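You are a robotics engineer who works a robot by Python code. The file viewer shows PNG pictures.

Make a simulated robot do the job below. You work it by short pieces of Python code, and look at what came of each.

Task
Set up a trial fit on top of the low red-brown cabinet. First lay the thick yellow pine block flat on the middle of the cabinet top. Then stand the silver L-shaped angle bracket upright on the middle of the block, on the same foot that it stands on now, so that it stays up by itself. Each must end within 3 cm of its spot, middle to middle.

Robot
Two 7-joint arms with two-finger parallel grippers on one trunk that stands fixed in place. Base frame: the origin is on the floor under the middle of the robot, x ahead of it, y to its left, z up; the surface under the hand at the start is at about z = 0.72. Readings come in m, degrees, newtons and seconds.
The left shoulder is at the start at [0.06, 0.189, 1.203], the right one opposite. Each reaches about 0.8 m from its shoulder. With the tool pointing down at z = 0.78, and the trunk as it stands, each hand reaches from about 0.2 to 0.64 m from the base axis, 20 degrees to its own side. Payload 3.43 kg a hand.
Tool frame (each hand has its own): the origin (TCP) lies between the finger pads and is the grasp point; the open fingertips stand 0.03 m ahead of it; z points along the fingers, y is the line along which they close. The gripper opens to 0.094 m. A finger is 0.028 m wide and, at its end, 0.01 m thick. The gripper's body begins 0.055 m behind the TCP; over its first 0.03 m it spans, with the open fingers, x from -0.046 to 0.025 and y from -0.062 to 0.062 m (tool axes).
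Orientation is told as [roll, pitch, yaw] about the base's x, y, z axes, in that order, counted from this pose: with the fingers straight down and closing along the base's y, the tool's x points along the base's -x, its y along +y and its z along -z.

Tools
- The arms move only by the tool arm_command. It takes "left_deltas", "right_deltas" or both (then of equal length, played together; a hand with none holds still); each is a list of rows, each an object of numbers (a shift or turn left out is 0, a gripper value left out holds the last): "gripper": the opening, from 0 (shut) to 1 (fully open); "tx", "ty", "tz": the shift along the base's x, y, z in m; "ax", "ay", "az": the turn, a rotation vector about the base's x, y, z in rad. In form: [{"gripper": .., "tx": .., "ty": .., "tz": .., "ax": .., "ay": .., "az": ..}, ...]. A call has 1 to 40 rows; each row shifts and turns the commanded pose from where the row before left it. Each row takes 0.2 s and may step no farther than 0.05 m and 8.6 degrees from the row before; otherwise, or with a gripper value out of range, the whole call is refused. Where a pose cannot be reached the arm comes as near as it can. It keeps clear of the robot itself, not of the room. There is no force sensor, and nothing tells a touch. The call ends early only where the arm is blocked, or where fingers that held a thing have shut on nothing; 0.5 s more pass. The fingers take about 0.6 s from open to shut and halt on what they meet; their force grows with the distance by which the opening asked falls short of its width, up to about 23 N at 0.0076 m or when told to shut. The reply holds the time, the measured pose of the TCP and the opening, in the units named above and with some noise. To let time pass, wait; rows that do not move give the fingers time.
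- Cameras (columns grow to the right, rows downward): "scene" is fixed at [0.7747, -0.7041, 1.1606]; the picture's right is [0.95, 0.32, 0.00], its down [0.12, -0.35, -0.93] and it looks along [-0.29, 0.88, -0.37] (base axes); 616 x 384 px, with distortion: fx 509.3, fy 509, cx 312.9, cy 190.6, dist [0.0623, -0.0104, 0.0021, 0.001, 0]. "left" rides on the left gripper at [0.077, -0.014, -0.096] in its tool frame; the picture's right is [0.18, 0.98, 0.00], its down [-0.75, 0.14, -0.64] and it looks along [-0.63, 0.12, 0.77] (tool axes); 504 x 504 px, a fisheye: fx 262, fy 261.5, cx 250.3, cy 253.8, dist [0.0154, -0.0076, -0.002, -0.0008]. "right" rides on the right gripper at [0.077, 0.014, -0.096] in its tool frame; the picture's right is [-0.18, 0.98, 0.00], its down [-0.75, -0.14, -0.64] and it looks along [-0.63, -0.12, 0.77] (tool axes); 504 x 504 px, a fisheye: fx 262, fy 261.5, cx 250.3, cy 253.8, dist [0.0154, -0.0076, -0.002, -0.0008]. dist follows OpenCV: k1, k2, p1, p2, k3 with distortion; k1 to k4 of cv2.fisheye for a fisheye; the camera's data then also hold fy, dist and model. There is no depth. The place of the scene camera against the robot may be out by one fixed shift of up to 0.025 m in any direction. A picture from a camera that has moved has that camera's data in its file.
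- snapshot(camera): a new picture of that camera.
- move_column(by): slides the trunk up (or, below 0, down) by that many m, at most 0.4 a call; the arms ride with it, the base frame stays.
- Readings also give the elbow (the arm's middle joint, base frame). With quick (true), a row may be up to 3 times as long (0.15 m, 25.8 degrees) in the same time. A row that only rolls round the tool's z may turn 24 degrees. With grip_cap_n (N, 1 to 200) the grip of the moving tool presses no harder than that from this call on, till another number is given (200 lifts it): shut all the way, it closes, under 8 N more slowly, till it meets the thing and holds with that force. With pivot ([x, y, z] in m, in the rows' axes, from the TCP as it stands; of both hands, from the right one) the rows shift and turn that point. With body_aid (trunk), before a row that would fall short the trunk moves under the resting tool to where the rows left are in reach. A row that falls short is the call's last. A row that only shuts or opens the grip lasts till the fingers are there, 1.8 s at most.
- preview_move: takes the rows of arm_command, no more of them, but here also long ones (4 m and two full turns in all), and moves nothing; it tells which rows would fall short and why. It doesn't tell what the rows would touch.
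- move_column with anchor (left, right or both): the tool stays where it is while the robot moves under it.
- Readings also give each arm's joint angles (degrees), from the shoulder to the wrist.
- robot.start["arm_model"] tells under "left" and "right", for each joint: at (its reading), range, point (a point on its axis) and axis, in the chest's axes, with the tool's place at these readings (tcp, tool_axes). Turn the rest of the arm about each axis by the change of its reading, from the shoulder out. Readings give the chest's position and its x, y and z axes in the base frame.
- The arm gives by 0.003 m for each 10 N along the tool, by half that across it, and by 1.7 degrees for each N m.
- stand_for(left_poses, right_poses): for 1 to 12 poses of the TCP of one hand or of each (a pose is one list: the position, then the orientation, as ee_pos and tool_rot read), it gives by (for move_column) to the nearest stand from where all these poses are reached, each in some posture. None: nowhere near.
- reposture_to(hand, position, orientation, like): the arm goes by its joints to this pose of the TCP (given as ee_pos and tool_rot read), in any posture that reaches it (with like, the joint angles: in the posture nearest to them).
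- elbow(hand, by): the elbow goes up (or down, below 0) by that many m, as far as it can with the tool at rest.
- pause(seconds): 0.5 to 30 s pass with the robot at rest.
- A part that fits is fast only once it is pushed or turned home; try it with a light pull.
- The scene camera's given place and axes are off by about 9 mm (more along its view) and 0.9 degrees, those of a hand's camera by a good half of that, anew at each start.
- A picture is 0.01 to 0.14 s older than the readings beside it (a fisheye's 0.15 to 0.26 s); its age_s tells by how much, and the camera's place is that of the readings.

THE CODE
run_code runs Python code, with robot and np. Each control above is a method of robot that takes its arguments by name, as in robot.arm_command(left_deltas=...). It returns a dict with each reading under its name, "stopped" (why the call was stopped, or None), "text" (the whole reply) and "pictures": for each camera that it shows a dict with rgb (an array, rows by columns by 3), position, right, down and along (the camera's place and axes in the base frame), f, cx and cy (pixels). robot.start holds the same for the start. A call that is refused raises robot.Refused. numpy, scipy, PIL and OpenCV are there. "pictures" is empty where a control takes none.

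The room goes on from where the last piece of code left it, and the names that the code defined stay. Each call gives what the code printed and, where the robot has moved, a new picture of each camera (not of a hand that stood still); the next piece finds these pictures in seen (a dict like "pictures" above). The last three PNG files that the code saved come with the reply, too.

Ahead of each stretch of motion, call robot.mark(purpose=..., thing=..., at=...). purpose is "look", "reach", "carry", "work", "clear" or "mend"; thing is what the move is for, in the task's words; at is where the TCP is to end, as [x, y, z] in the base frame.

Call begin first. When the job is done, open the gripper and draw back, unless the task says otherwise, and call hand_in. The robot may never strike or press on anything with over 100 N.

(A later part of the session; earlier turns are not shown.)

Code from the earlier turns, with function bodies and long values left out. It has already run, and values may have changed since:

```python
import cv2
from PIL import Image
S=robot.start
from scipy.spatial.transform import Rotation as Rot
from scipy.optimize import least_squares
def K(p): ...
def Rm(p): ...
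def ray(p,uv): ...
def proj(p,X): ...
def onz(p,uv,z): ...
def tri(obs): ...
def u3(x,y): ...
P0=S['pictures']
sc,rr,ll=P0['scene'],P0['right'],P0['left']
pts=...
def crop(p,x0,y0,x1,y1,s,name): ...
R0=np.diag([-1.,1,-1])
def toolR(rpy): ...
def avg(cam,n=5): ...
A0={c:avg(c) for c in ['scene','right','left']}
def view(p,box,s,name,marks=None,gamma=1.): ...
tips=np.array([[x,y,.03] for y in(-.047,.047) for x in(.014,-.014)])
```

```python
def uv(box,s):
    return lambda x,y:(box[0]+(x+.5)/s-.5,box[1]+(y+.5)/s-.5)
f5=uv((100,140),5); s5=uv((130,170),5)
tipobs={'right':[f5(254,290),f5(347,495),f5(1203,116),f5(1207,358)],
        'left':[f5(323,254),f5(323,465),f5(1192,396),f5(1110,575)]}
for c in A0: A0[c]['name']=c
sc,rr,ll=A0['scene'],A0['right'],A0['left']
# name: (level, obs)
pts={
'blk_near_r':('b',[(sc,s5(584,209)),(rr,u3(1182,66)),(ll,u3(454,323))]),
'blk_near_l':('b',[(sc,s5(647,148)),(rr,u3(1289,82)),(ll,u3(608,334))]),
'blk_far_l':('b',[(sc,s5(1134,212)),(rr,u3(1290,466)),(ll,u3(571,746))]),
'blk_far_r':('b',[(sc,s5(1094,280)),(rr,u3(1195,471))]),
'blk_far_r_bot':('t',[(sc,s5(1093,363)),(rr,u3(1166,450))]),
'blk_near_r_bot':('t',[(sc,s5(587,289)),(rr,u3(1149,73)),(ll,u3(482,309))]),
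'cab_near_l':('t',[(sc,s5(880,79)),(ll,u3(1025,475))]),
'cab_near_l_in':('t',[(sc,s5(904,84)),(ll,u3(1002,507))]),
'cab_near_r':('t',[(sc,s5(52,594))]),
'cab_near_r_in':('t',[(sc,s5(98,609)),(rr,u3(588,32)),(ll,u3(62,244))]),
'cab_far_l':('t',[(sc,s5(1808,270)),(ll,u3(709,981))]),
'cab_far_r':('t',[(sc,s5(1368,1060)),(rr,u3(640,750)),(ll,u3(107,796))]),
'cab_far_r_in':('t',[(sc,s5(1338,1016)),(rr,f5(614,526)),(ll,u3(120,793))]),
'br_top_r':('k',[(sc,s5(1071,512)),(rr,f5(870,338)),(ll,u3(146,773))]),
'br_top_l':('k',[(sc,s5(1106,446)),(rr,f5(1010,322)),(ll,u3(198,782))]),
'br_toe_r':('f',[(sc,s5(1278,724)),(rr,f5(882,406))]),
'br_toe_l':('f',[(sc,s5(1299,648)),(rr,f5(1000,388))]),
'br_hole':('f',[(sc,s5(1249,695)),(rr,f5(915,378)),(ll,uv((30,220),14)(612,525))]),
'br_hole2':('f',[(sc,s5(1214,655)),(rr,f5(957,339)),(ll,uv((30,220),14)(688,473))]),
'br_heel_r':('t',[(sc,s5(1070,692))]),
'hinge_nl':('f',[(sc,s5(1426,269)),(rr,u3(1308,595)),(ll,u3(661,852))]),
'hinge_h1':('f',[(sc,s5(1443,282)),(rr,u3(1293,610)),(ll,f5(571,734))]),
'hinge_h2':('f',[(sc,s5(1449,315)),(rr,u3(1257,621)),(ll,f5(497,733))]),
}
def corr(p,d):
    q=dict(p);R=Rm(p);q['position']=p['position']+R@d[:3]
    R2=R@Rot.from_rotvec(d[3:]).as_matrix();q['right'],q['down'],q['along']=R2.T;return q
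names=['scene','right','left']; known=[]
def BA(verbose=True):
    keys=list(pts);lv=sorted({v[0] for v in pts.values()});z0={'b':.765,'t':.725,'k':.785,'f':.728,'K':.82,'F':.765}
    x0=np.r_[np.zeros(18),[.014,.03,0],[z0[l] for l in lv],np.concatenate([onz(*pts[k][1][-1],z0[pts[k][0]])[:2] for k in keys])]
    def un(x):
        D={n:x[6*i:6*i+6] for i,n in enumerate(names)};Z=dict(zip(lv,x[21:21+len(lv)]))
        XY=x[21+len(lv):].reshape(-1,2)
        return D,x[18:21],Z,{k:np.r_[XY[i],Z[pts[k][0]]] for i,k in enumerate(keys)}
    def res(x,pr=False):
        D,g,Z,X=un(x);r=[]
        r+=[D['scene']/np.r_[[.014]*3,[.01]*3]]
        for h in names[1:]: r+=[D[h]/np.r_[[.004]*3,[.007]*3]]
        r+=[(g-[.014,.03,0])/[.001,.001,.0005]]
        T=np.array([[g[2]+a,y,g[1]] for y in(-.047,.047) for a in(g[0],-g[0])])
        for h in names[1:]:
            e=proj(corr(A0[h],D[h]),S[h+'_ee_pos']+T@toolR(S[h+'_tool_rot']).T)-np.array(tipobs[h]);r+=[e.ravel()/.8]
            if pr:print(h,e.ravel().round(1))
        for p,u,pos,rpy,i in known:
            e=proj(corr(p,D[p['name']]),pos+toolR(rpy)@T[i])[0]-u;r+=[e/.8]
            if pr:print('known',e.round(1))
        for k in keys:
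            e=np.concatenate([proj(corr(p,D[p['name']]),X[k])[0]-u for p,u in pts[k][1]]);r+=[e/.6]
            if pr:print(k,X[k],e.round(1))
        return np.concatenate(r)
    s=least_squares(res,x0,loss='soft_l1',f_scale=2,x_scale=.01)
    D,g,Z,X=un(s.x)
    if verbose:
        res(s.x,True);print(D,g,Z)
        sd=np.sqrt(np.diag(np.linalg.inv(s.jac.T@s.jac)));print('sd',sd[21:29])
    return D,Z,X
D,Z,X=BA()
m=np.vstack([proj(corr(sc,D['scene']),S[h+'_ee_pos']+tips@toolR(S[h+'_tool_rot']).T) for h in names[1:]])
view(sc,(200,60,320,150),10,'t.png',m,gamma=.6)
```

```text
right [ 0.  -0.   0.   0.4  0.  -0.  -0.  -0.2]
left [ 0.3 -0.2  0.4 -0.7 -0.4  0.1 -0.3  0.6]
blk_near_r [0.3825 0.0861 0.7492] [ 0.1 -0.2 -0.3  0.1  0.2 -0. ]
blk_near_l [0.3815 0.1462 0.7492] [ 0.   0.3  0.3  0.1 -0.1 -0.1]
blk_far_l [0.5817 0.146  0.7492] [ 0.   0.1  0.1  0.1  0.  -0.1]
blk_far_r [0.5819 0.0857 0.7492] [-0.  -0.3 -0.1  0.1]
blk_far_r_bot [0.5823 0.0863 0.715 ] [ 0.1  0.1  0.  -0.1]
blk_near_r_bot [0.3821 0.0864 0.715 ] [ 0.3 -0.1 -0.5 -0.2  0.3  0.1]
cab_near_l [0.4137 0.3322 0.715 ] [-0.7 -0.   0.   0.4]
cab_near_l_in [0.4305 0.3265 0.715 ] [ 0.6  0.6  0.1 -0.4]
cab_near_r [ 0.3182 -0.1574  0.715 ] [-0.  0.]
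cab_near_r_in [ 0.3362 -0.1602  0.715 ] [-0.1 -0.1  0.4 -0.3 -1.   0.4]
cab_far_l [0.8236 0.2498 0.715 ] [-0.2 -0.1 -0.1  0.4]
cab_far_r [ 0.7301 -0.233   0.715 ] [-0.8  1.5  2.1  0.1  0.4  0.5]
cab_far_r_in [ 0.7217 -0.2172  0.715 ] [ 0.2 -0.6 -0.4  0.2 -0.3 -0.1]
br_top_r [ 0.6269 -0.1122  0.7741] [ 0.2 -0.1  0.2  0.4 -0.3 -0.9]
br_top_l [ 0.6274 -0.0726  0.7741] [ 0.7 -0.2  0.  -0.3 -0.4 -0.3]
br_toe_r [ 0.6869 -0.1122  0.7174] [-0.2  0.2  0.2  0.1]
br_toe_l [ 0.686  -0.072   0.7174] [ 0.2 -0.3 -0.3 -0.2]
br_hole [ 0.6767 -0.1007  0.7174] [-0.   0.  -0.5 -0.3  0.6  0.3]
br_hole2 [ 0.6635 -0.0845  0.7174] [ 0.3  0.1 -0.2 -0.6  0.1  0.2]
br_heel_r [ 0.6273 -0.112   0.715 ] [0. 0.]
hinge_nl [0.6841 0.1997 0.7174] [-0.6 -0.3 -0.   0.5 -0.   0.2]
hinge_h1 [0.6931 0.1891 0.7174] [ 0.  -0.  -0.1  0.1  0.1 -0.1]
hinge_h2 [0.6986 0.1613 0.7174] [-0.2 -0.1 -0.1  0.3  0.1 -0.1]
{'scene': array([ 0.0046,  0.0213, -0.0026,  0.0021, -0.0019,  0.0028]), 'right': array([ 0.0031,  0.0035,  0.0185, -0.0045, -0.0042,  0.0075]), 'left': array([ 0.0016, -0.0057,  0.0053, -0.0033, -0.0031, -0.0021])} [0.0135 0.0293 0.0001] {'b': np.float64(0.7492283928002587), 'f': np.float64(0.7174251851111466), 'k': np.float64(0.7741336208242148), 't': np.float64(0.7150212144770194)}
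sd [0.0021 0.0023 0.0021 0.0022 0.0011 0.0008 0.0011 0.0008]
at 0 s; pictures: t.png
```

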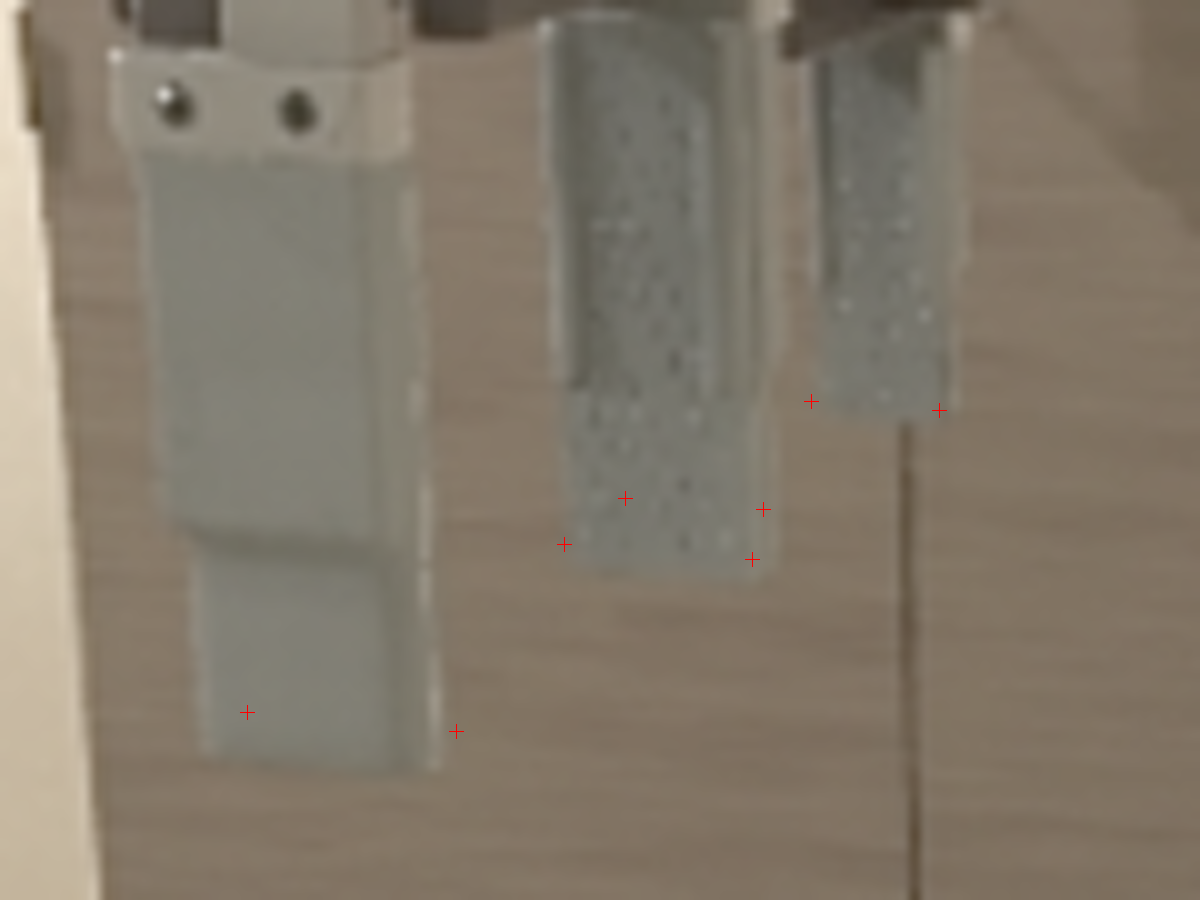

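```python
t10=uv((200,60),10)
known=[(sc,t10(574,565),np.array(S['right_ee_pos']),S['right_tool_rot'],2),(sc,t10(754,580),np.array(S['right_ee_pos']),S['right_tool_rot'],3),
       (sc,t10(826,413),np.array(S['left_ee_pos']),S['left_tool_rot'],2),(sc,t10(946,422),np.array(S['left_ee_pos']),S['left_tool_rot'],3)]
D,Z,X=BA()
r=robot.stand_for(left_poses=[[.482,.116,.753,0,0,0],[.576,.046,.75,0,0,0],[.576,.046,.85,0,0,0]],right_poses=[[.635,-.092,.75,0,0,0],[.635,-.092,.85,0,0,0],[.555,.046,.785,0,0,0],[.555,.046,.89,0,0,0]])
print(r['text'])
```

```text
right [ 0.2 -0.1  0.1  0.5 -0.3  0.  -0.4 -0.2]
left [ 0.6 -0.2  0.8 -0.8 -0.6  0.1 -0.5  0.7]
known [ 0.  -0.5]
known [ 0.2 -0.6]
known [-0.7 -0.4]
known [-0.3 -0.4]
blk_near_r [0.3818 0.0862 0.7524] [ 0.3 -0.2 -0.1  0.  -0.  -0.2]
blk_near_l [0.3808 0.146  0.7524] [ 0.2  0.3  0.4  0.1 -0.2 -0.3]
blk_far_l [0.5798 0.1459 0.7524] [ 0.   0.2  0.1 -0.  -0.  -0. ]
blk_far_r [0.58   0.0858 0.7524] [ 0.  -0.2 -0.1 -0. ]
blk_far_r_bot [0.5804 0.0865 0.7185] [ 0.1  0.2  0.  -0.2]
blk_near_r_bot [0.3814 0.0866 0.7185] [ 0.5 -0.  -0.3 -0.2  0.1 -0. ]
cab_near_l [0.4128 0.3302 0.7185] [-0.6  0.   0.   0.4]
cab_near_l_in [0.4295 0.3246 0.7185] [ 0.6  0.7  0.1 -0.4]
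cab_near_r [ 0.3172 -0.1557  0.7185] [ 0. -0.]
cab_near_r_in [ 0.3359 -0.1589  0.7185] [ 0.2  0.2  0.3 -0.7 -1.2  0.4]
cab_far_l [0.8203 0.2489 0.7185] [-0.2 -0.1 -0.1  0.6]
cab_far_r [ 0.7274 -0.2306  0.7185] [-0.9  1.4  1.9  0.4  0.5  0.3]
cab_far_r_in [ 0.719  -0.2149  0.7185] [ 0.1 -0.6 -0.5  0.5 -0.2 -0.2]
br_top_r [ 0.6247 -0.1108  0.7775] [ 0.2  0.   0.3  0.4 -0.4 -0.9]
br_top_l [ 0.6252 -0.0716  0.7775] [ 0.6 -0.1  0.2 -0.3 -0.6 -0.2]
br_toe_r [ 0.6844 -0.1107  0.7209] [-0.2  0.2  0.2  0.2]
br_toe_l [ 0.6835 -0.0708  0.7209] [ 0.2 -0.3 -0.2 -0.1]
br_hole [ 0.6742 -0.0992  0.7209] [-0.   0.  -0.4 -0.2  0.6  0.3]
br_hole2 [ 0.6611 -0.0832  0.7209] [ 0.2  0.2 -0.2 -0.5  0.2  0.2]
br_heel_r [ 0.625  -0.1103  0.7185] [-0. -0.]
hinge_nl [0.6815 0.1993 0.7209] [-0.6 -0.3 -0.1  0.5  0.   0.3]
hinge_h1 [0.6904 0.1887 0.7209] [-0.  -0.  -0.2  0.   0.1  0. ]
hinge_h2 [0.6959 0.1611 0.7209] [-0.2 -0.1 -0.2  0.2  0.2  0.1]
{'scene': array([ 0.0034,  0.0169,  0.0012,  0.0008, -0.0023,  0.0027]), 'right': array([ 0.0024,  0.0038,  0.0182, -0.0024,  0.0003,  0.0088]), 'left': array([ 0.0019, -0.0058,  0.0047, -0.004 , -0.005 , -0.0035])} [0.0135 0.0293 0.0001] {'b': np.float64(0.7524396329693145), 'f': np.float64(0.7209449562740516), 'k': np.float64(0.7774563089162712), 't': np.float64(0.71848925094171)}
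sd [0.0016 0.0018 0.0016 0.0018 0.0009 0.0008 0.0009 0.0008]
by: None
at 0 s; pictures: scene
```

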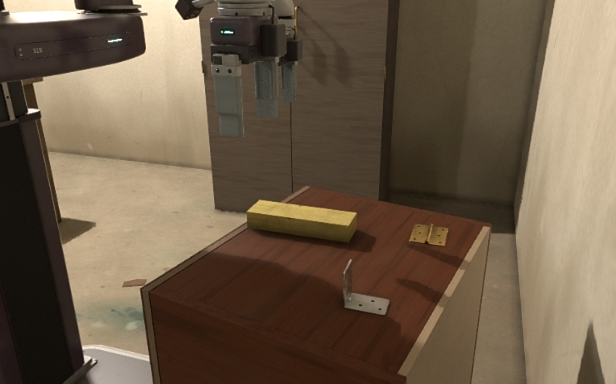

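```python
def prev(h,poses,frm=None):
    frm=frm or S
    p=np.array(frm[h+'_ee_pos']);R=Rot.from_euler('xyz',frm[h+'_tool_rot'],degrees=True);rows=[]
    for q in poses:
        R2=Rot.from_euler('xyz',q[3:],degrees=True);d=np.array(q[:3])-p;a=(R2*R.inv()).as_rotvec()
        rows.append(dict(zip(['tx','ty','tz','ax','ay','az'],map(float,np.r_[d,a]))));p=np.array(q[:3]);R=R2
    print(robot.preview_move(**{h+'_deltas':rows})['text'])
prev('left',[[.481,.116,.83,0,0,0],[.481,.116,.754,0,0,0],[.481,.116,.79,0,0,0],[.574,.047,.79,0,0,0],[.574,.047,.752,0,0,0]])
for pt in (-15,-20,-25):
    print(pt)
    prev('right',[[.605,-.091,.84,0,pt,0],[.628,-.091,.755,0,pt,0],[.628,-.091,.83,0,pt,0],[.55,.047,.83,0,pt,0],[.55,.047,.788,0,pt,0]])
```

```text
every row is in reach
-15
every row is in reach
-20
every row is in reach
-25
every row is in reach
at 0 s; pictures: scene
```

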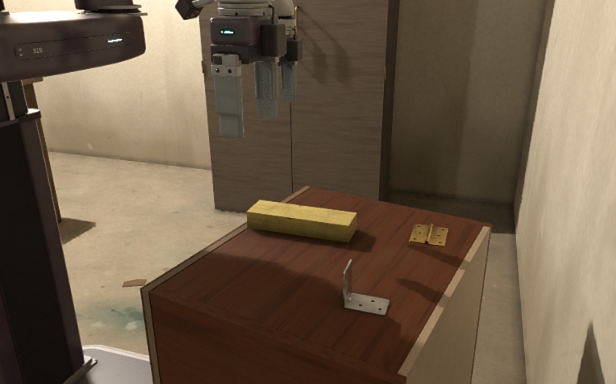

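```python
cmd={'left':np.r_[S['left_ee_pos'],0,0,0.],'right':np.r_[S['right_ee_pos'],0,0,0.]}
def plan(h,wps,step=.035,grip=None,blend=.02,nmin=3):
    W=np.array([cmd[h]]+[np.array(w,float) for w in wps])
    # rounded polyline
    P=[W[0]]
    for i in range(1,len(W)-1):
        la=np.linalg.norm(W[i,:3]-W[i-1,:3]);lb=np.linalg.norm(W[i+1,:3]-W[i,:3])
        a=W[i]+(W[i-1]-W[i])*min(.5,blend/la);b=W[i]+(W[i+1]-W[i])*min(.5,blend/lb)
        P+=[(1-t)**2*a+2*t*(1-t)*W[i]+t*t*b for t in np.linspace(0,1,9)]
    P=np.array(P+[W[-1]]);dP=np.diff(P,axis=0)
    s=np.r_[0,np.cumsum(np.maximum(np.linalg.norm(dP[:,:3],axis=1),np.linalg.norm(dP[:,3:],axis=1)*.006)+1e-9)]
    n=max(nmin,int(np.ceil(1.5*s[-1]/step)));t=np.linspace(0,1,n+1);e=(3*t**2-2*t**3)*s[-1]
    Q=np.stack([np.interp(e,s,P[:,j]) for j in range(6)],1);rows=[]
    for i in range(n):
        a=(Rot.from_euler('xyz',Q[i+1,3:],degrees=True)*Rot.from_euler('xyz',Q[i,3:],degrees=True).inv()).as_rotvec()
        row=dict(zip(['tx','ty','tz','ax','ay','az'],map(float,np.r_[Q[i+1,:3]-Q[i,:3],a])))
        if grip is not None: row['gripper']=grip
        rows.append(row)
    return rows
def go(h,wps,pre=[],post=[],kw={},**k):
    global last
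    rows=pre+(plan(h,wps,**k) if wps else [])+post
    last=robot.arm_command(**{h+'_deltas':rows},**kw)
    if wps: cmd[h]=np.array(wps[-1],float)
    print(last['stopped']);print(last['text']);return last
robot.mark(purpose='reach',thing='thick yellow pine block',at=[.478,.116,.756])
go('left',[[.468,.116,.812,0,-10,0]],step=.04)
L1=avg('left',3);L1['name']='left'
view(L1,(0,0,504,400),3,'l1.png',proj(corr(L1,D['left']),np.array(list(X.values()))))
```

```text
None
time: 2.6
left_ee_pos: [0.466, 0.116, 0.8111]
left_tool_rot: [0.1, -9.8, 0.0]
left_gripper_width: 0.0941
left_joint angles: [-11.3, 48.1, 44.1, 73.4, -23.2, 5.2, 34.3]
left_elbow: [0.3285, 0.1367, 1.2682]
right_ee_pos: [0.5012, -0.1238, 1.0099]
right_tool_rot: [0.0, 0.1, 0.1]
right_gripper_width: 0.0941
right_joint angles: [-8.5, 29.1, 31.3, 76.1, 0.0, 43.5, 8.5]
right_elbow: [0.2923, -0.1555, 1.3888]
left joints allow a turn about the tool's z of: [330.0, -150.0]
trunk travel left (down, up): [-0.775, 0.215]
chest position: [0.0022, 0.0005, 1.2026]
chest axes: [[1.0, 0.0, -0.0022], [0.0, 1.0, 0.0001], [0.0022, -0.0001, 1.0]]
at 3 s; pictures: scene, left, l1.png
```

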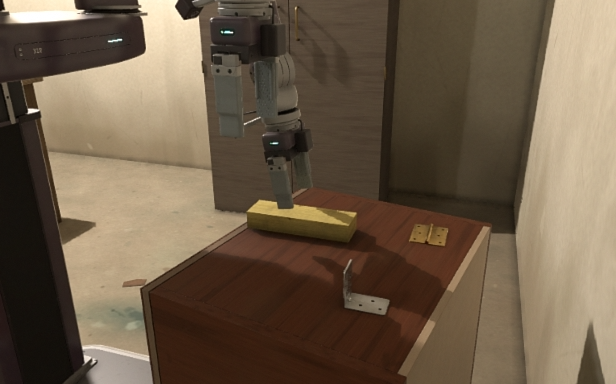

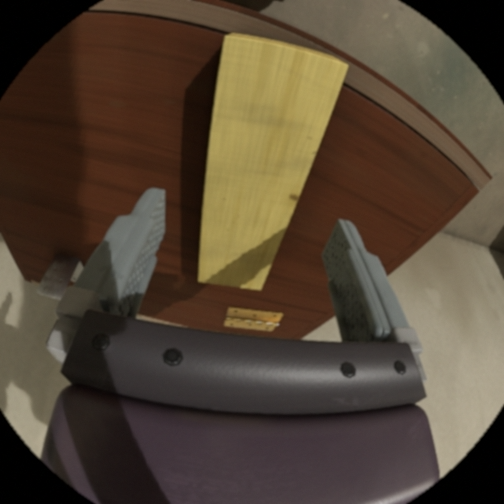

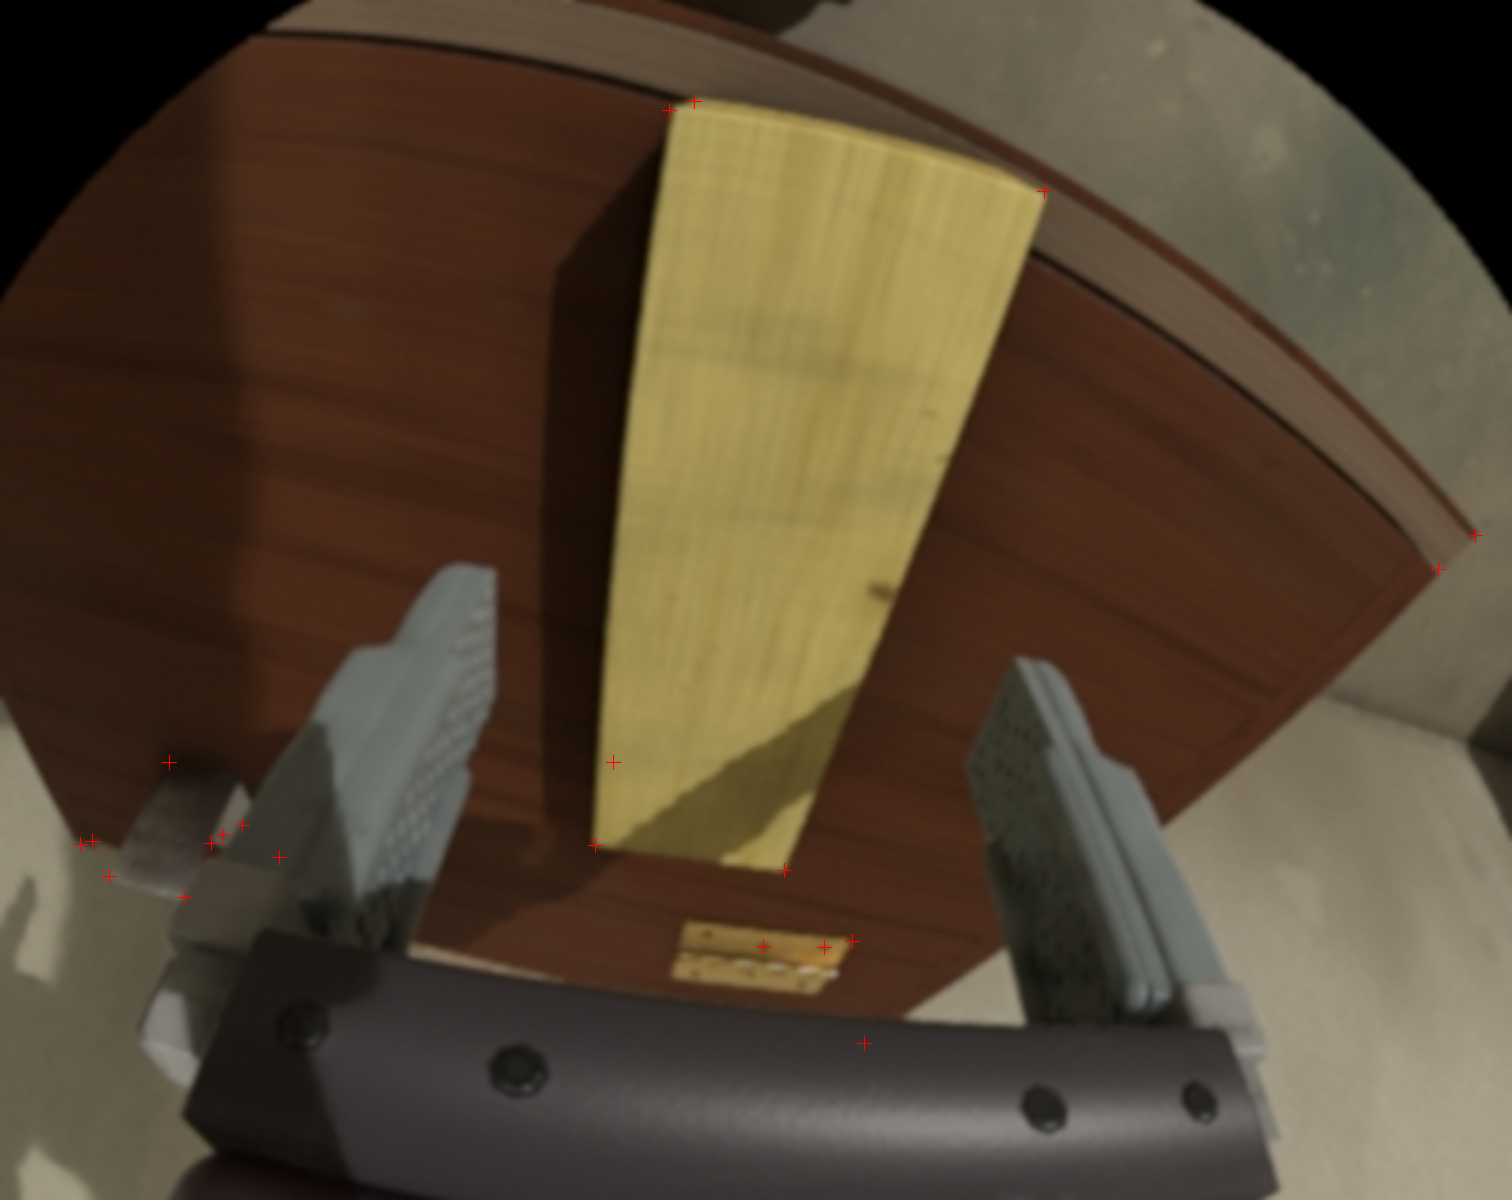

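```python
go('left',[[.479,.116,.757,0,-10,0]],step=.025,post=[{'gripper':0.}])
gL=last
```

```text
None
time: 4.8
left_ee_pos: [0.4771, 0.1151, 0.7576]
left_tool_rot: [0.1, -9.9, -0.1]
left_gripper_width: 0.0637
left_joint angles: [-11.0, 60.4, 41.8, 63.3, -23.3, 5.1, 34.1]
left_elbow: [0.3417, 0.1348, 1.2152]
right_ee_pos: [0.5011, -0.1239, 1.0099]
right_tool_rot: [0.0, 0.1, 0.1]
right_gripper_width: 0.0941
right_joint angles: [-8.5, 29.1, 31.3, 76.1, 0.0, 43.5, 8.5]
right_elbow: [0.2902, -0.1535, 1.3895]
left joints allow a turn about the tool's z of: [330.0, -150.0]
trunk travel left (down, up): [-0.775, 0.215]
chest position: [0.0019, 0.0004, 1.2027]
chest axes: [[1.0, 0.0, -0.0019], [0.0, 1.0, 0.0002], [0.0019, -0.0002, 1.0]]
at 5 s; pictures: scene, left
```

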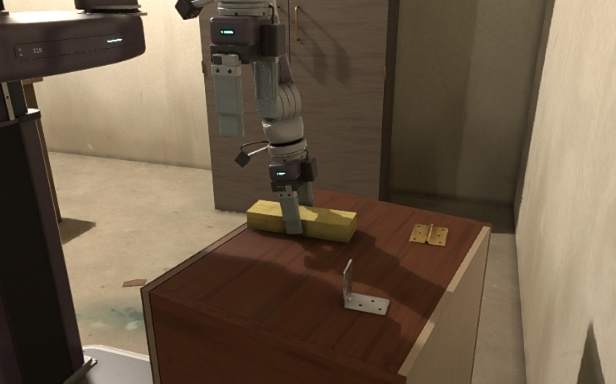

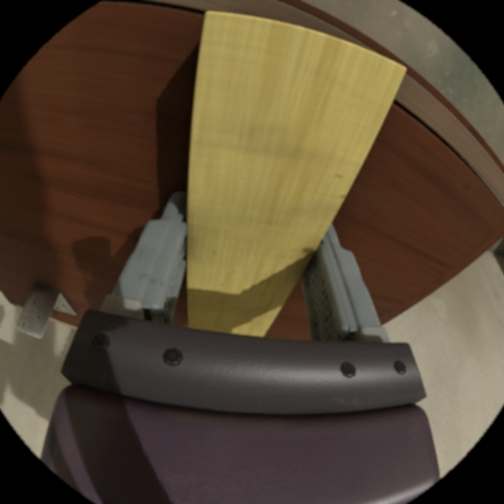

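```python
L2=avg('left',3);L2['name']='left'
T=np.array([[x,y,.0293] for y in(-.0318,.0318) for x in(.0135,-.0135)])
m=proj(corr(L2,D['left']),np.vstack([np.array([X[k] for k in X if k.startswith('blk')]),gL['left_ee_pos']+T@toolR(gL['left_tool_rot']).T]))
view(L2,(100,0,440,360),4,'l2.png',m,gamma=.8)
S2=avg('scene',3);view(S2,(230,160,380,260),8,'s2.png',proj(corr(S2,D['scene']),np.array([X[k] for k in X if k.startswith('blk')])),gamma=.7)
```

```text
at 5 s; pictures: l2.png, s2.png
```

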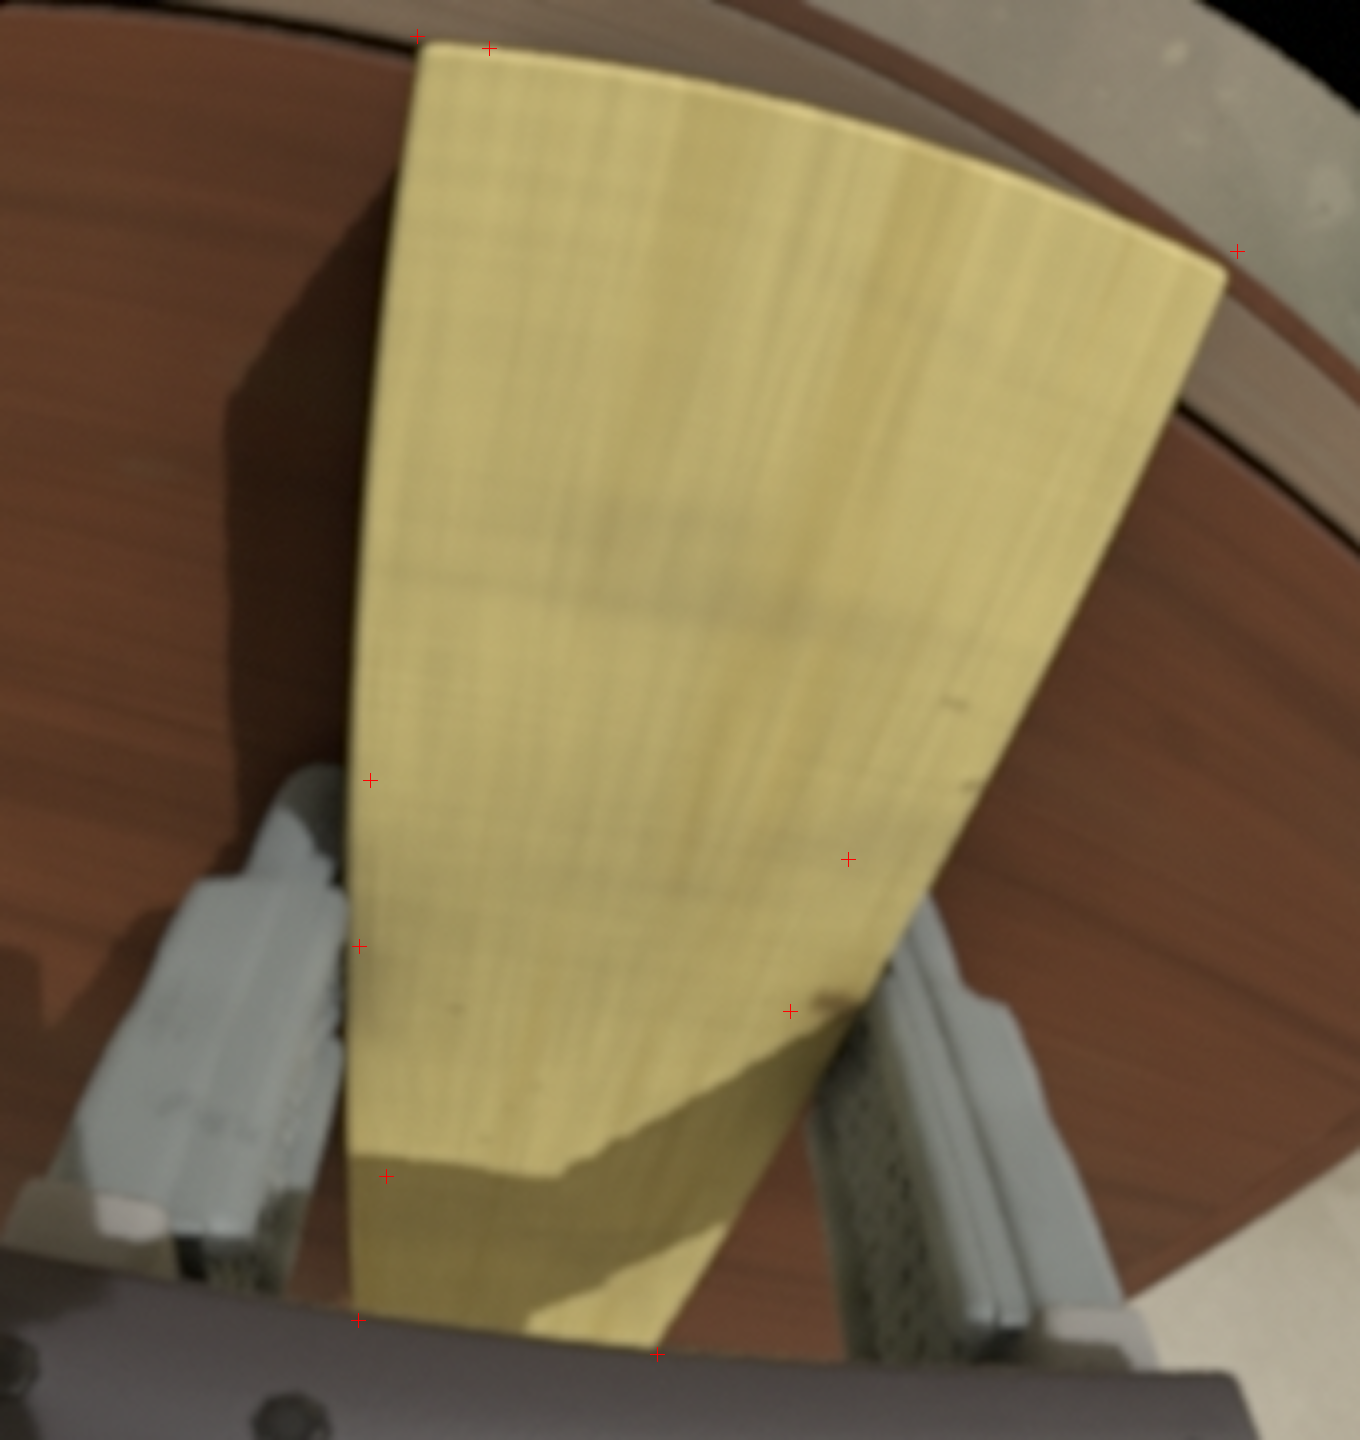

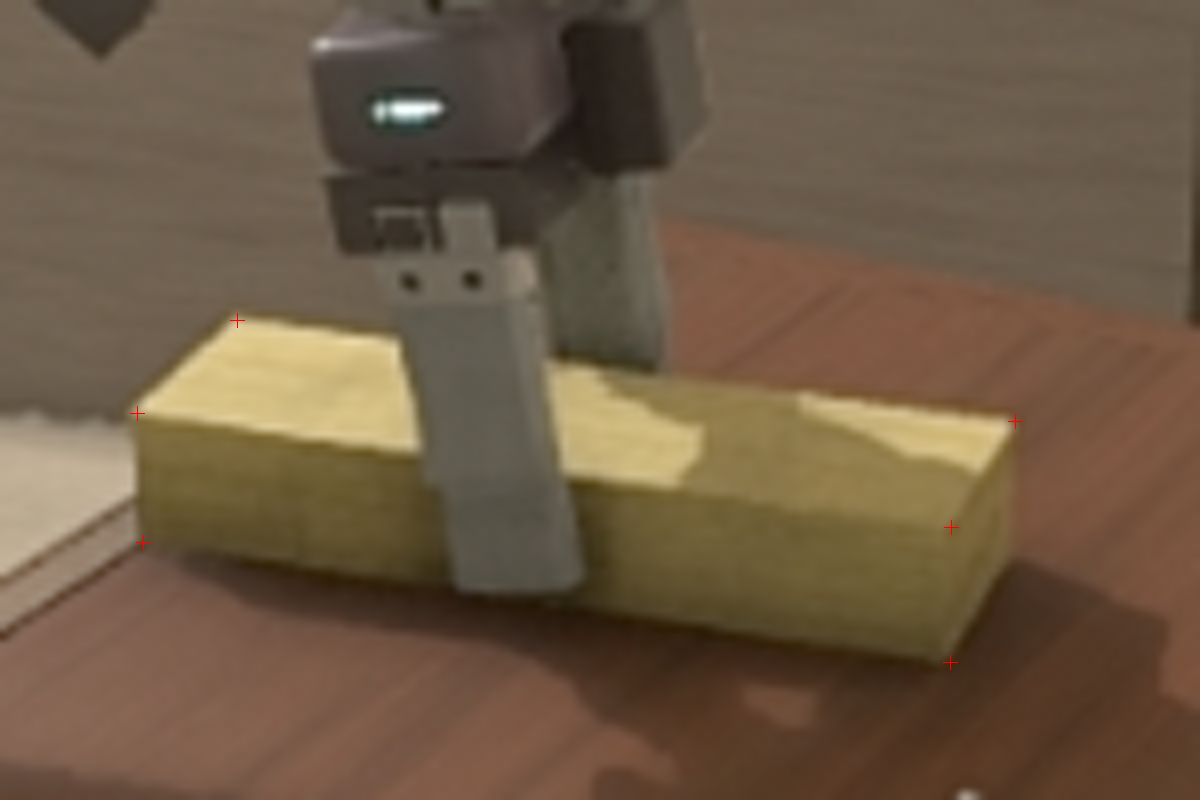

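```python
def intool(p,u,pos,rpy,axis,val):
    o,d=ray(corr(p,D[p['name']]),u);R=toolR(rpy);o=R.T@(o-pos);d=R.T@d
    return o+d*(val-o[axis])/d[axis]
l4=uv((100,0),4)
for nm,a,b in [('shoulder-',f5(90,380),l4(198,881)),('shoulder+',f5(1385,582),l4(1008,1003)),('ribend-',f5(268,395),l4(345,900))]:
    print(nm,intool(ll,a,S['left_ee_pos'],S['left_tool_rot'],0,.014),intool(L2,b,gL['left_ee_pos'],gL['left_tool_rot'],0,.014))
for a in [f5(195,445),f5(172,432)]:print('R rib',intool(rr,a,S['right_ee_pos'],S['right_tool_rot'],0,.0135))
for u in [l4(424,42),l4(1228,272)]: print(onz(corr(L2,D['left']),u,.7524))
pts['blk_near_r'][1].extend([(L1,u3(673,110)),(L2,l4(423,42))]);pts['blk_near_l'][1].extend([(L1,u3(1046,195)),(L2,l4(1229,272))])
pts['blk_far_r'][1].append((L1,u3(595,845)));pts['blk_far_l'][1].append((L1,u3(785,871)))
pts['cab_near_l'][1].append((L1,u3(1477,534)));pts['cab_near_l_in'][1].append((L1,u3(1439,573)))
D,Z,X=BA(False);print(Z,{k:X[k] for k in X if k.startswith('blk')})
view(L2,(140,180,220,300),10,'a.png',gamma=.7);view(L2,(285,205,365,300),10,'b.png',gamma=.7);view(ll,(310,205,400,350),8,'c.png',gamma=.7)
```

```text
shoulder- [ 0.014  -0.0612  0.0007] [ 0.014  -0.0456  0.0014]
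shoulder+ [0.014  0.0608 0.0003] [0.014 0.047 0.002]
ribend- [ 0.014  -0.0446  0.002 ] [ 0.014  -0.0292  0.0016]
R rib [ 0.0135 -0.0429  0.0003]
R rib [ 0.0135 -0.0465  0.0035]
[0.3822 0.0868 0.7524]
[0.3828 0.146  0.7524]
{'b': np.float64(0.7524792359535661), 'f': np.float64(0.721512515776335), 'k': np.float64(0.7779196774963062), 't': np.float64(0.7189878675777885)} {'blk_near_r': array([0.382 , 0.0866, 0.7525]), 'blk_near_l': array([0.382 , 0.146 , 0.7525]), 'blk_far_l': array([0.5807, 0.1463, 0.7525]), 'blk_far_r': array([0.5808, 0.086 , 0.7525]), 'blk_far_r_bot': array([0.5812, 0.0866, 0.719 ]), 'blk_near_r_bot': array([0.3821, 0.0866, 0.719 ])}
at 5 s; pictures: a.png, b.png, c.png
```

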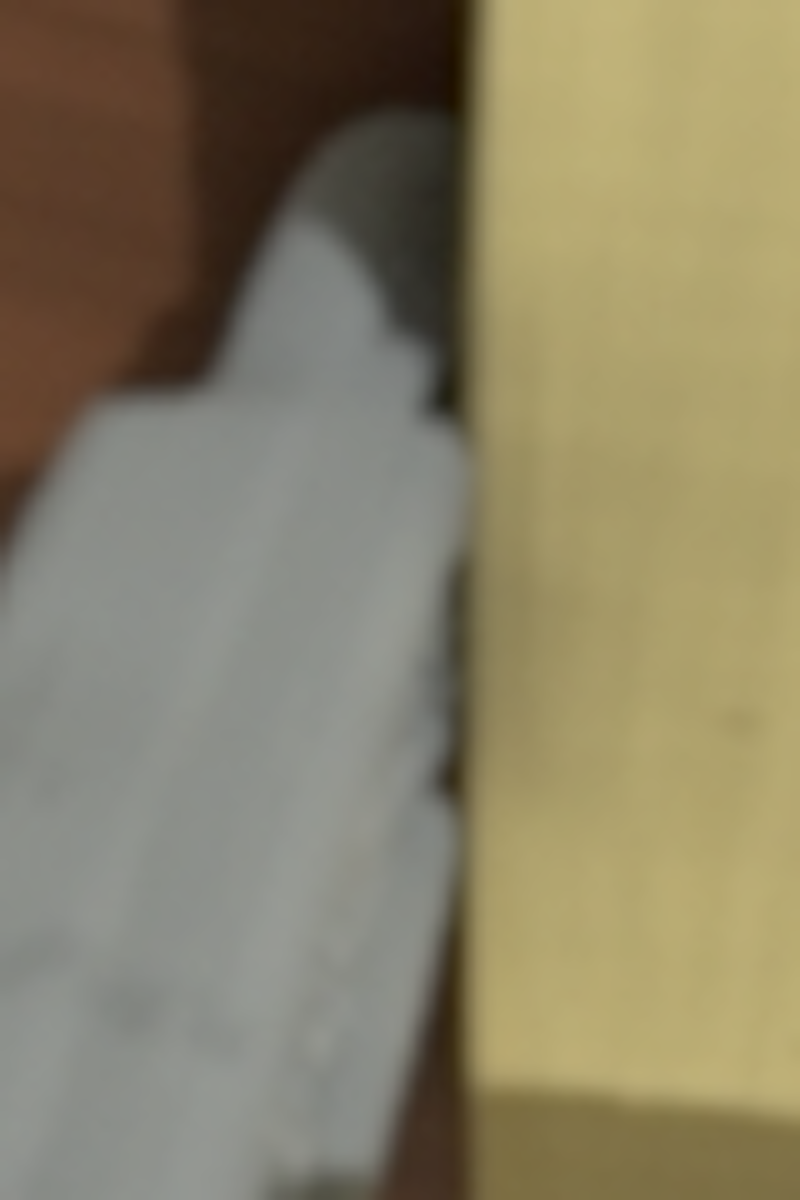

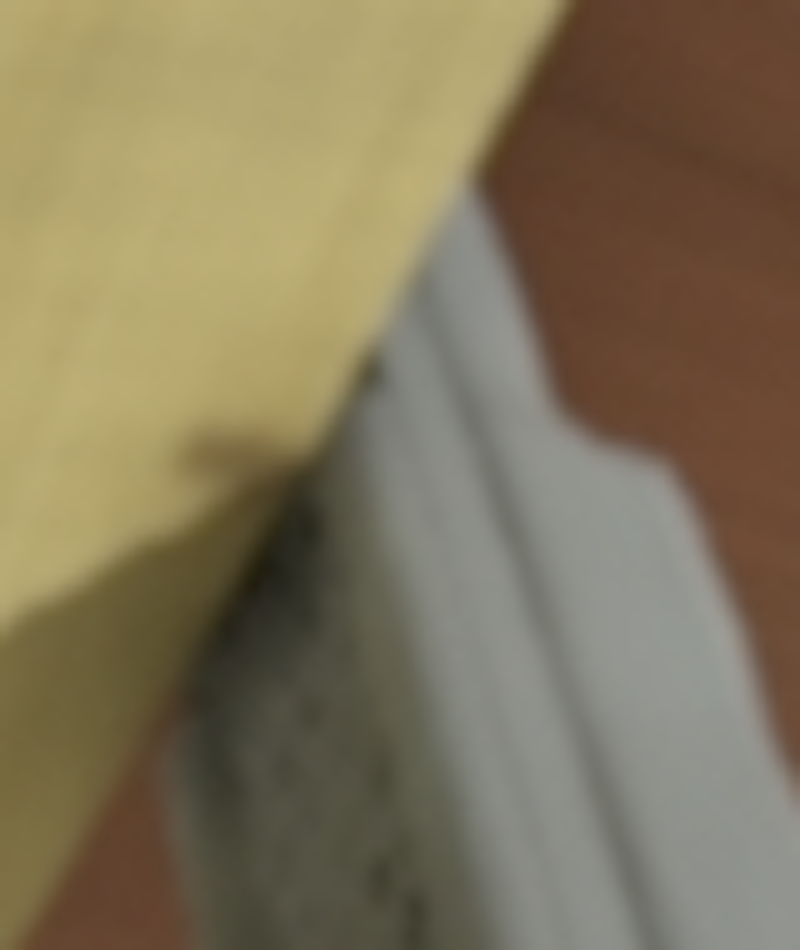

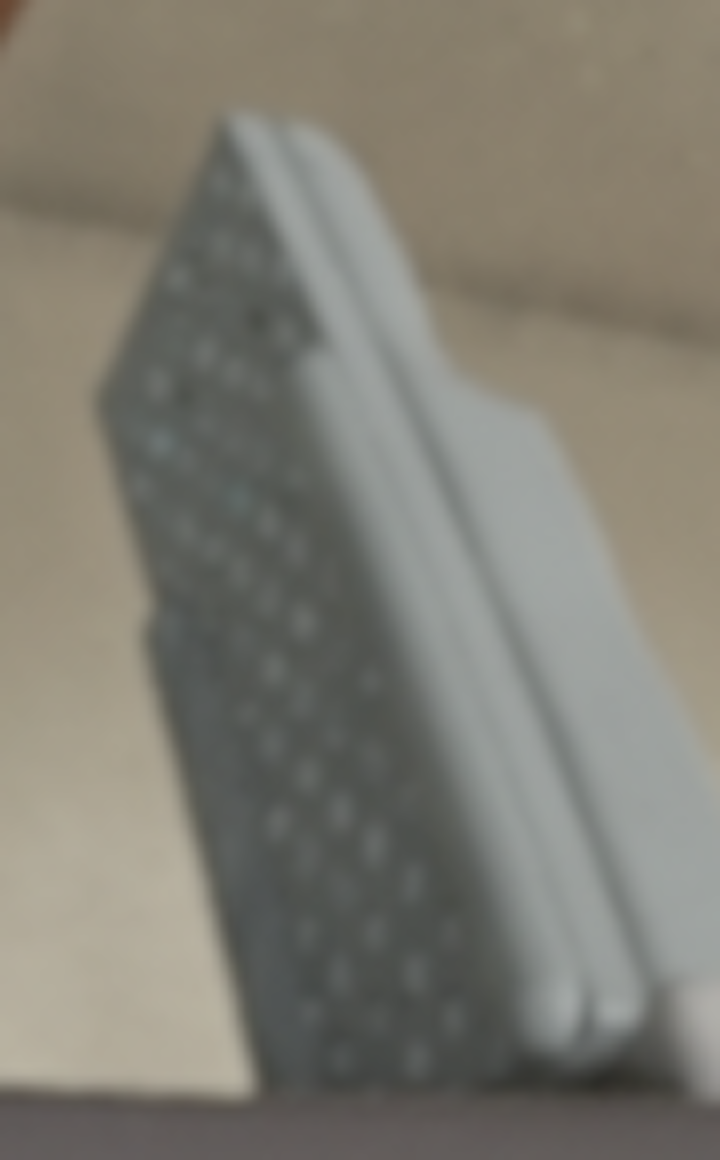

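```python
robot.mark(purpose='carry',thing='thick yellow pine block',at=[.571,.047,.761])
go('left',[[.479,.116,.765,0,-10,0]],nmin=3)
S3=avg('scene',3);view(S3,(230,160,380,260),8,'s3.png',proj(corr(S3,D['scene']),np.array([X[k] for k in X if k.startswith('blk')])),gamma=.7)
```

```text
None
time: 5.8
left_ee_pos: [0.4789, 0.1147, 0.7661]
left_tool_rot: [0.1, -10.0, 0.0]
left_gripper_width: 0.0637
left_joint angles: [-11.1, 58.7, 41.8, 64.7, -22.9, 5.3, 33.9]
left_elbow: [0.3392, 0.1329, 1.222]
right_ee_pos: [0.5014, -0.1238, 1.0099]
right_tool_rot: [0.0, 0.1, 0.1]
right_gripper_width: 0.0941
right_joint angles: [-8.5, 29.0, 31.3, 76.2, 0.0, 43.5, 8.5]
right_elbow: [0.2904, -0.155, 1.3899]
left joints allow a turn about the tool's z of: [330.0, -150.0]
trunk travel left (down, up): [-0.775, 0.215]
chest position: [0.003, -0.0006, 1.2031]
chest axes: [[1.0, 0.0, -0.0024], [0.0, 1.0, 0.0], [0.0024, 0.0, 1.0]]
at 6 s; pictures: scene, left, s3.png
```

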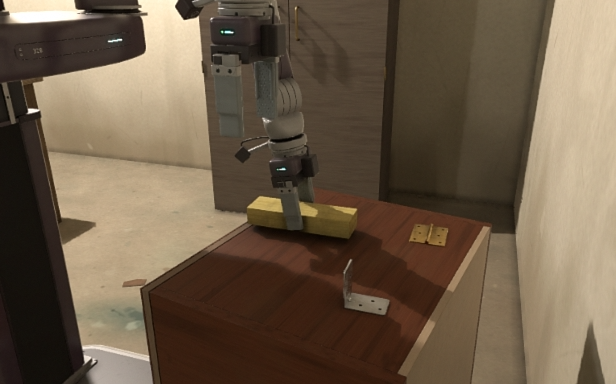

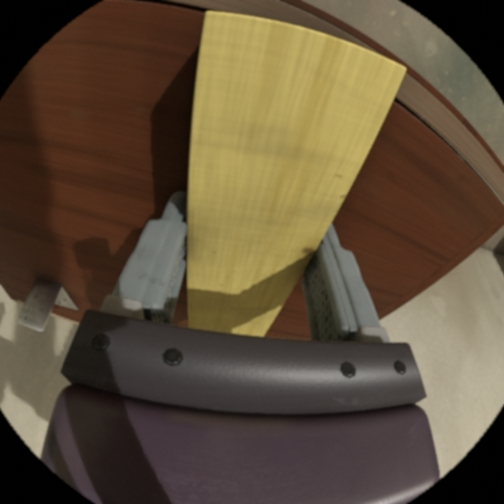

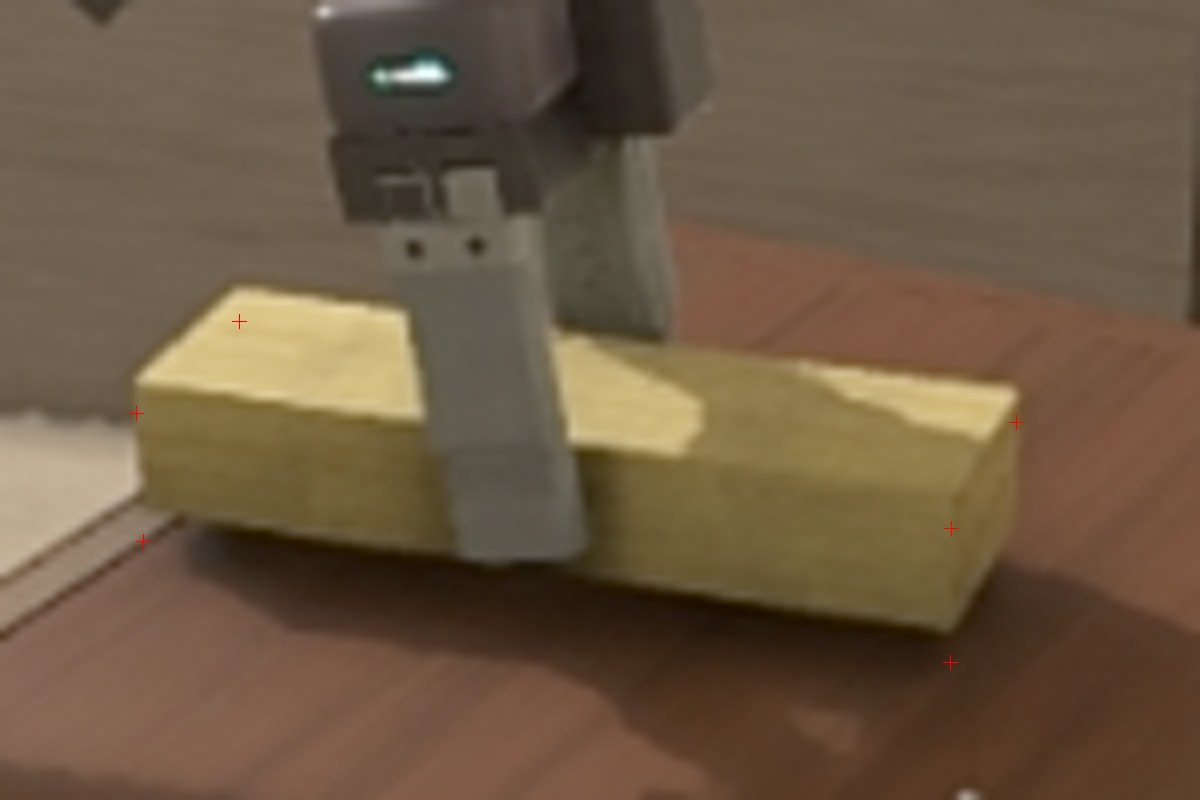

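```python
robot.mark(purpose='carry',thing='thick yellow pine block',at=[.571,.0465,.7565])
go('left',[[.486,.111,.777,0,-10,0],[.571,.0465,.777,0,-10,0],[.571,.0465,.7565,0,-10,0]],step=.022,blend=.015)
def blkpts(c,z=0): return np.array([[c[0]+a,c[1]+b,zz+z] for a in(-.0995,.0995) for b in(-.03,.03) for zz in(Z['t'],Z['b'])])
d=np.array(last['left_ee_pos'])-gL['left_ee_pos'];print(d)
S3=avg('scene',3);view(S3,(270,180,420,280),8,'s3.png',proj(corr(S3,D['scene']),blkpts(np.array([.4814,.1162])+d[:2])),gamma=.7)
```

```text
None
time: 8.5
left_ee_pos: [0.5708, 0.0454, 0.7617]
left_tool_rot: [0.0, -10.1, 0.0]
left_gripper_width: 0.0593
left_joint angles: [-17.0, 82.3, 16.7, 45.4, -6.8, 25.9, 22.9]
left_elbow: [0.3545, 0.0974, 1.1654]
right_ee_pos: [0.5011, -0.1239, 1.0099]
right_tool_rot: [0.0, 0.1, 0.1]
right_gripper_width: 0.0941
right_joint angles: [-8.5, 29.1, 31.3, 76.1, 0.0, 43.5, 8.5]
right_elbow: [0.2917, -0.1527, 1.3896]
left joints allow a turn about the tool's z of: [190.0, -150.0]
trunk travel left (down, up): [-0.775, 0.215]
chest position: [0.004, -0.0006, 1.2025]
chest axes: [[1.0, 0.0001, -0.0019], [-0.0001, 1.0, 0.0001], [0.0019, -0.0001, 1.0]]
[ 0.0937 -0.0697  0.0041]
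at 9 s; pictures: scene, left, s3.png
```

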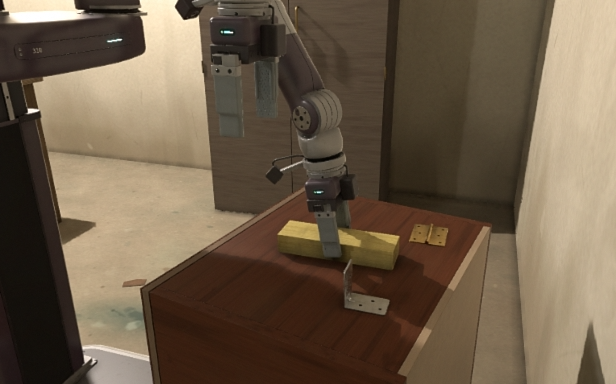

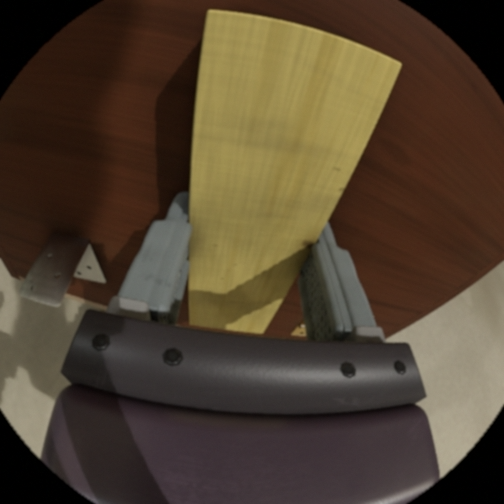

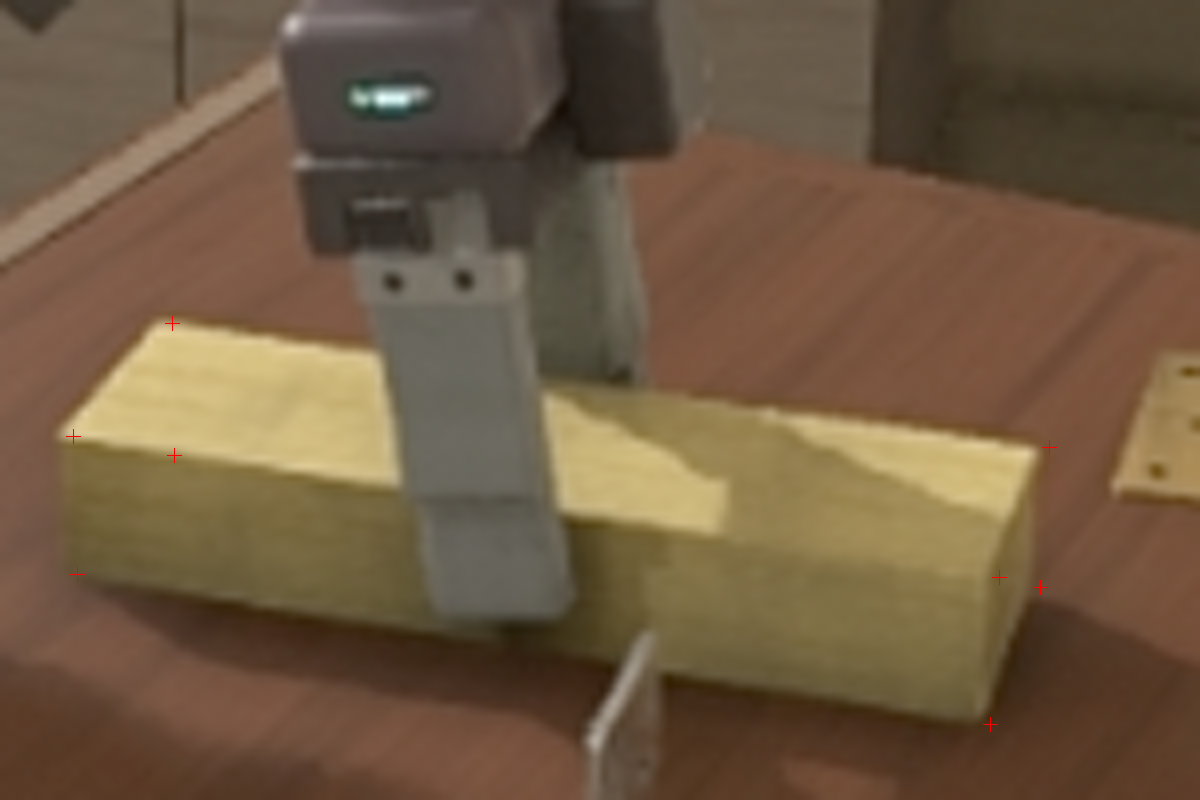

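```python
robot.mark(purpose='clear',thing='thick yellow pine block',at=[.47,.22,.90])
go('left',[[.561,.0465,.825,0,-10,0],[.47,.22,.90,0,-10,0]],pre=[{'gripper':1.}],step=.04,blend=.025)
S4=avg('scene',3);S4['name']='scene';L4=avg('left',3);L4['name']='left';R4=avg('right',3);R4['name']='right'
B=np.vstack([blkpts([.5725,.0465]),[X[k] for k in X if k.startswith(('br','cab','hinge'))]])
view(S4,(130,170,510,384),4,'s4.png',proj(corr(S4,D['scene']),B),gamma=.7)
view(R4,(180,0,504,280),4,'r4.png',proj(corr(R4,D['right']),B))
```

```text
None
time: 11.5
left_ee_pos: [0.4699, 0.2184, 0.903]
left_tool_rot: [-0.2, -10.1, 0.2]
left_gripper_width: 0.0936
left_joint angles: [4.5, 35.5, 35.4, 90.4, 5.7, 8.5, -10.0]
left_elbow: [0.3125, 0.2066, 1.35]
right_ee_pos: [0.5013, -0.1234, 1.01]
right_tool_rot: [0.0, 0.1, 0.1]
right_gripper_width: 0.0941
right_joint angles: [-8.5, 29.1, 31.3, 76.1, 0.0, 43.5, 8.5]
right_elbow: [0.2895, -0.1559, 1.3897]
left joints allow a turn about the tool's z of: [160.0, -190.0]
trunk travel left (down, up): [-0.775, 0.215]
chest position: [0.0042, -0.0001, 1.2024]
chest axes: [[1.0, 0.0, -0.0021], [0.0, 1.0, -0.0004], [0.0021, 0.0004, 1.0]]
at 12 s; pictures: scene, left, s4.png, r4.png
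```

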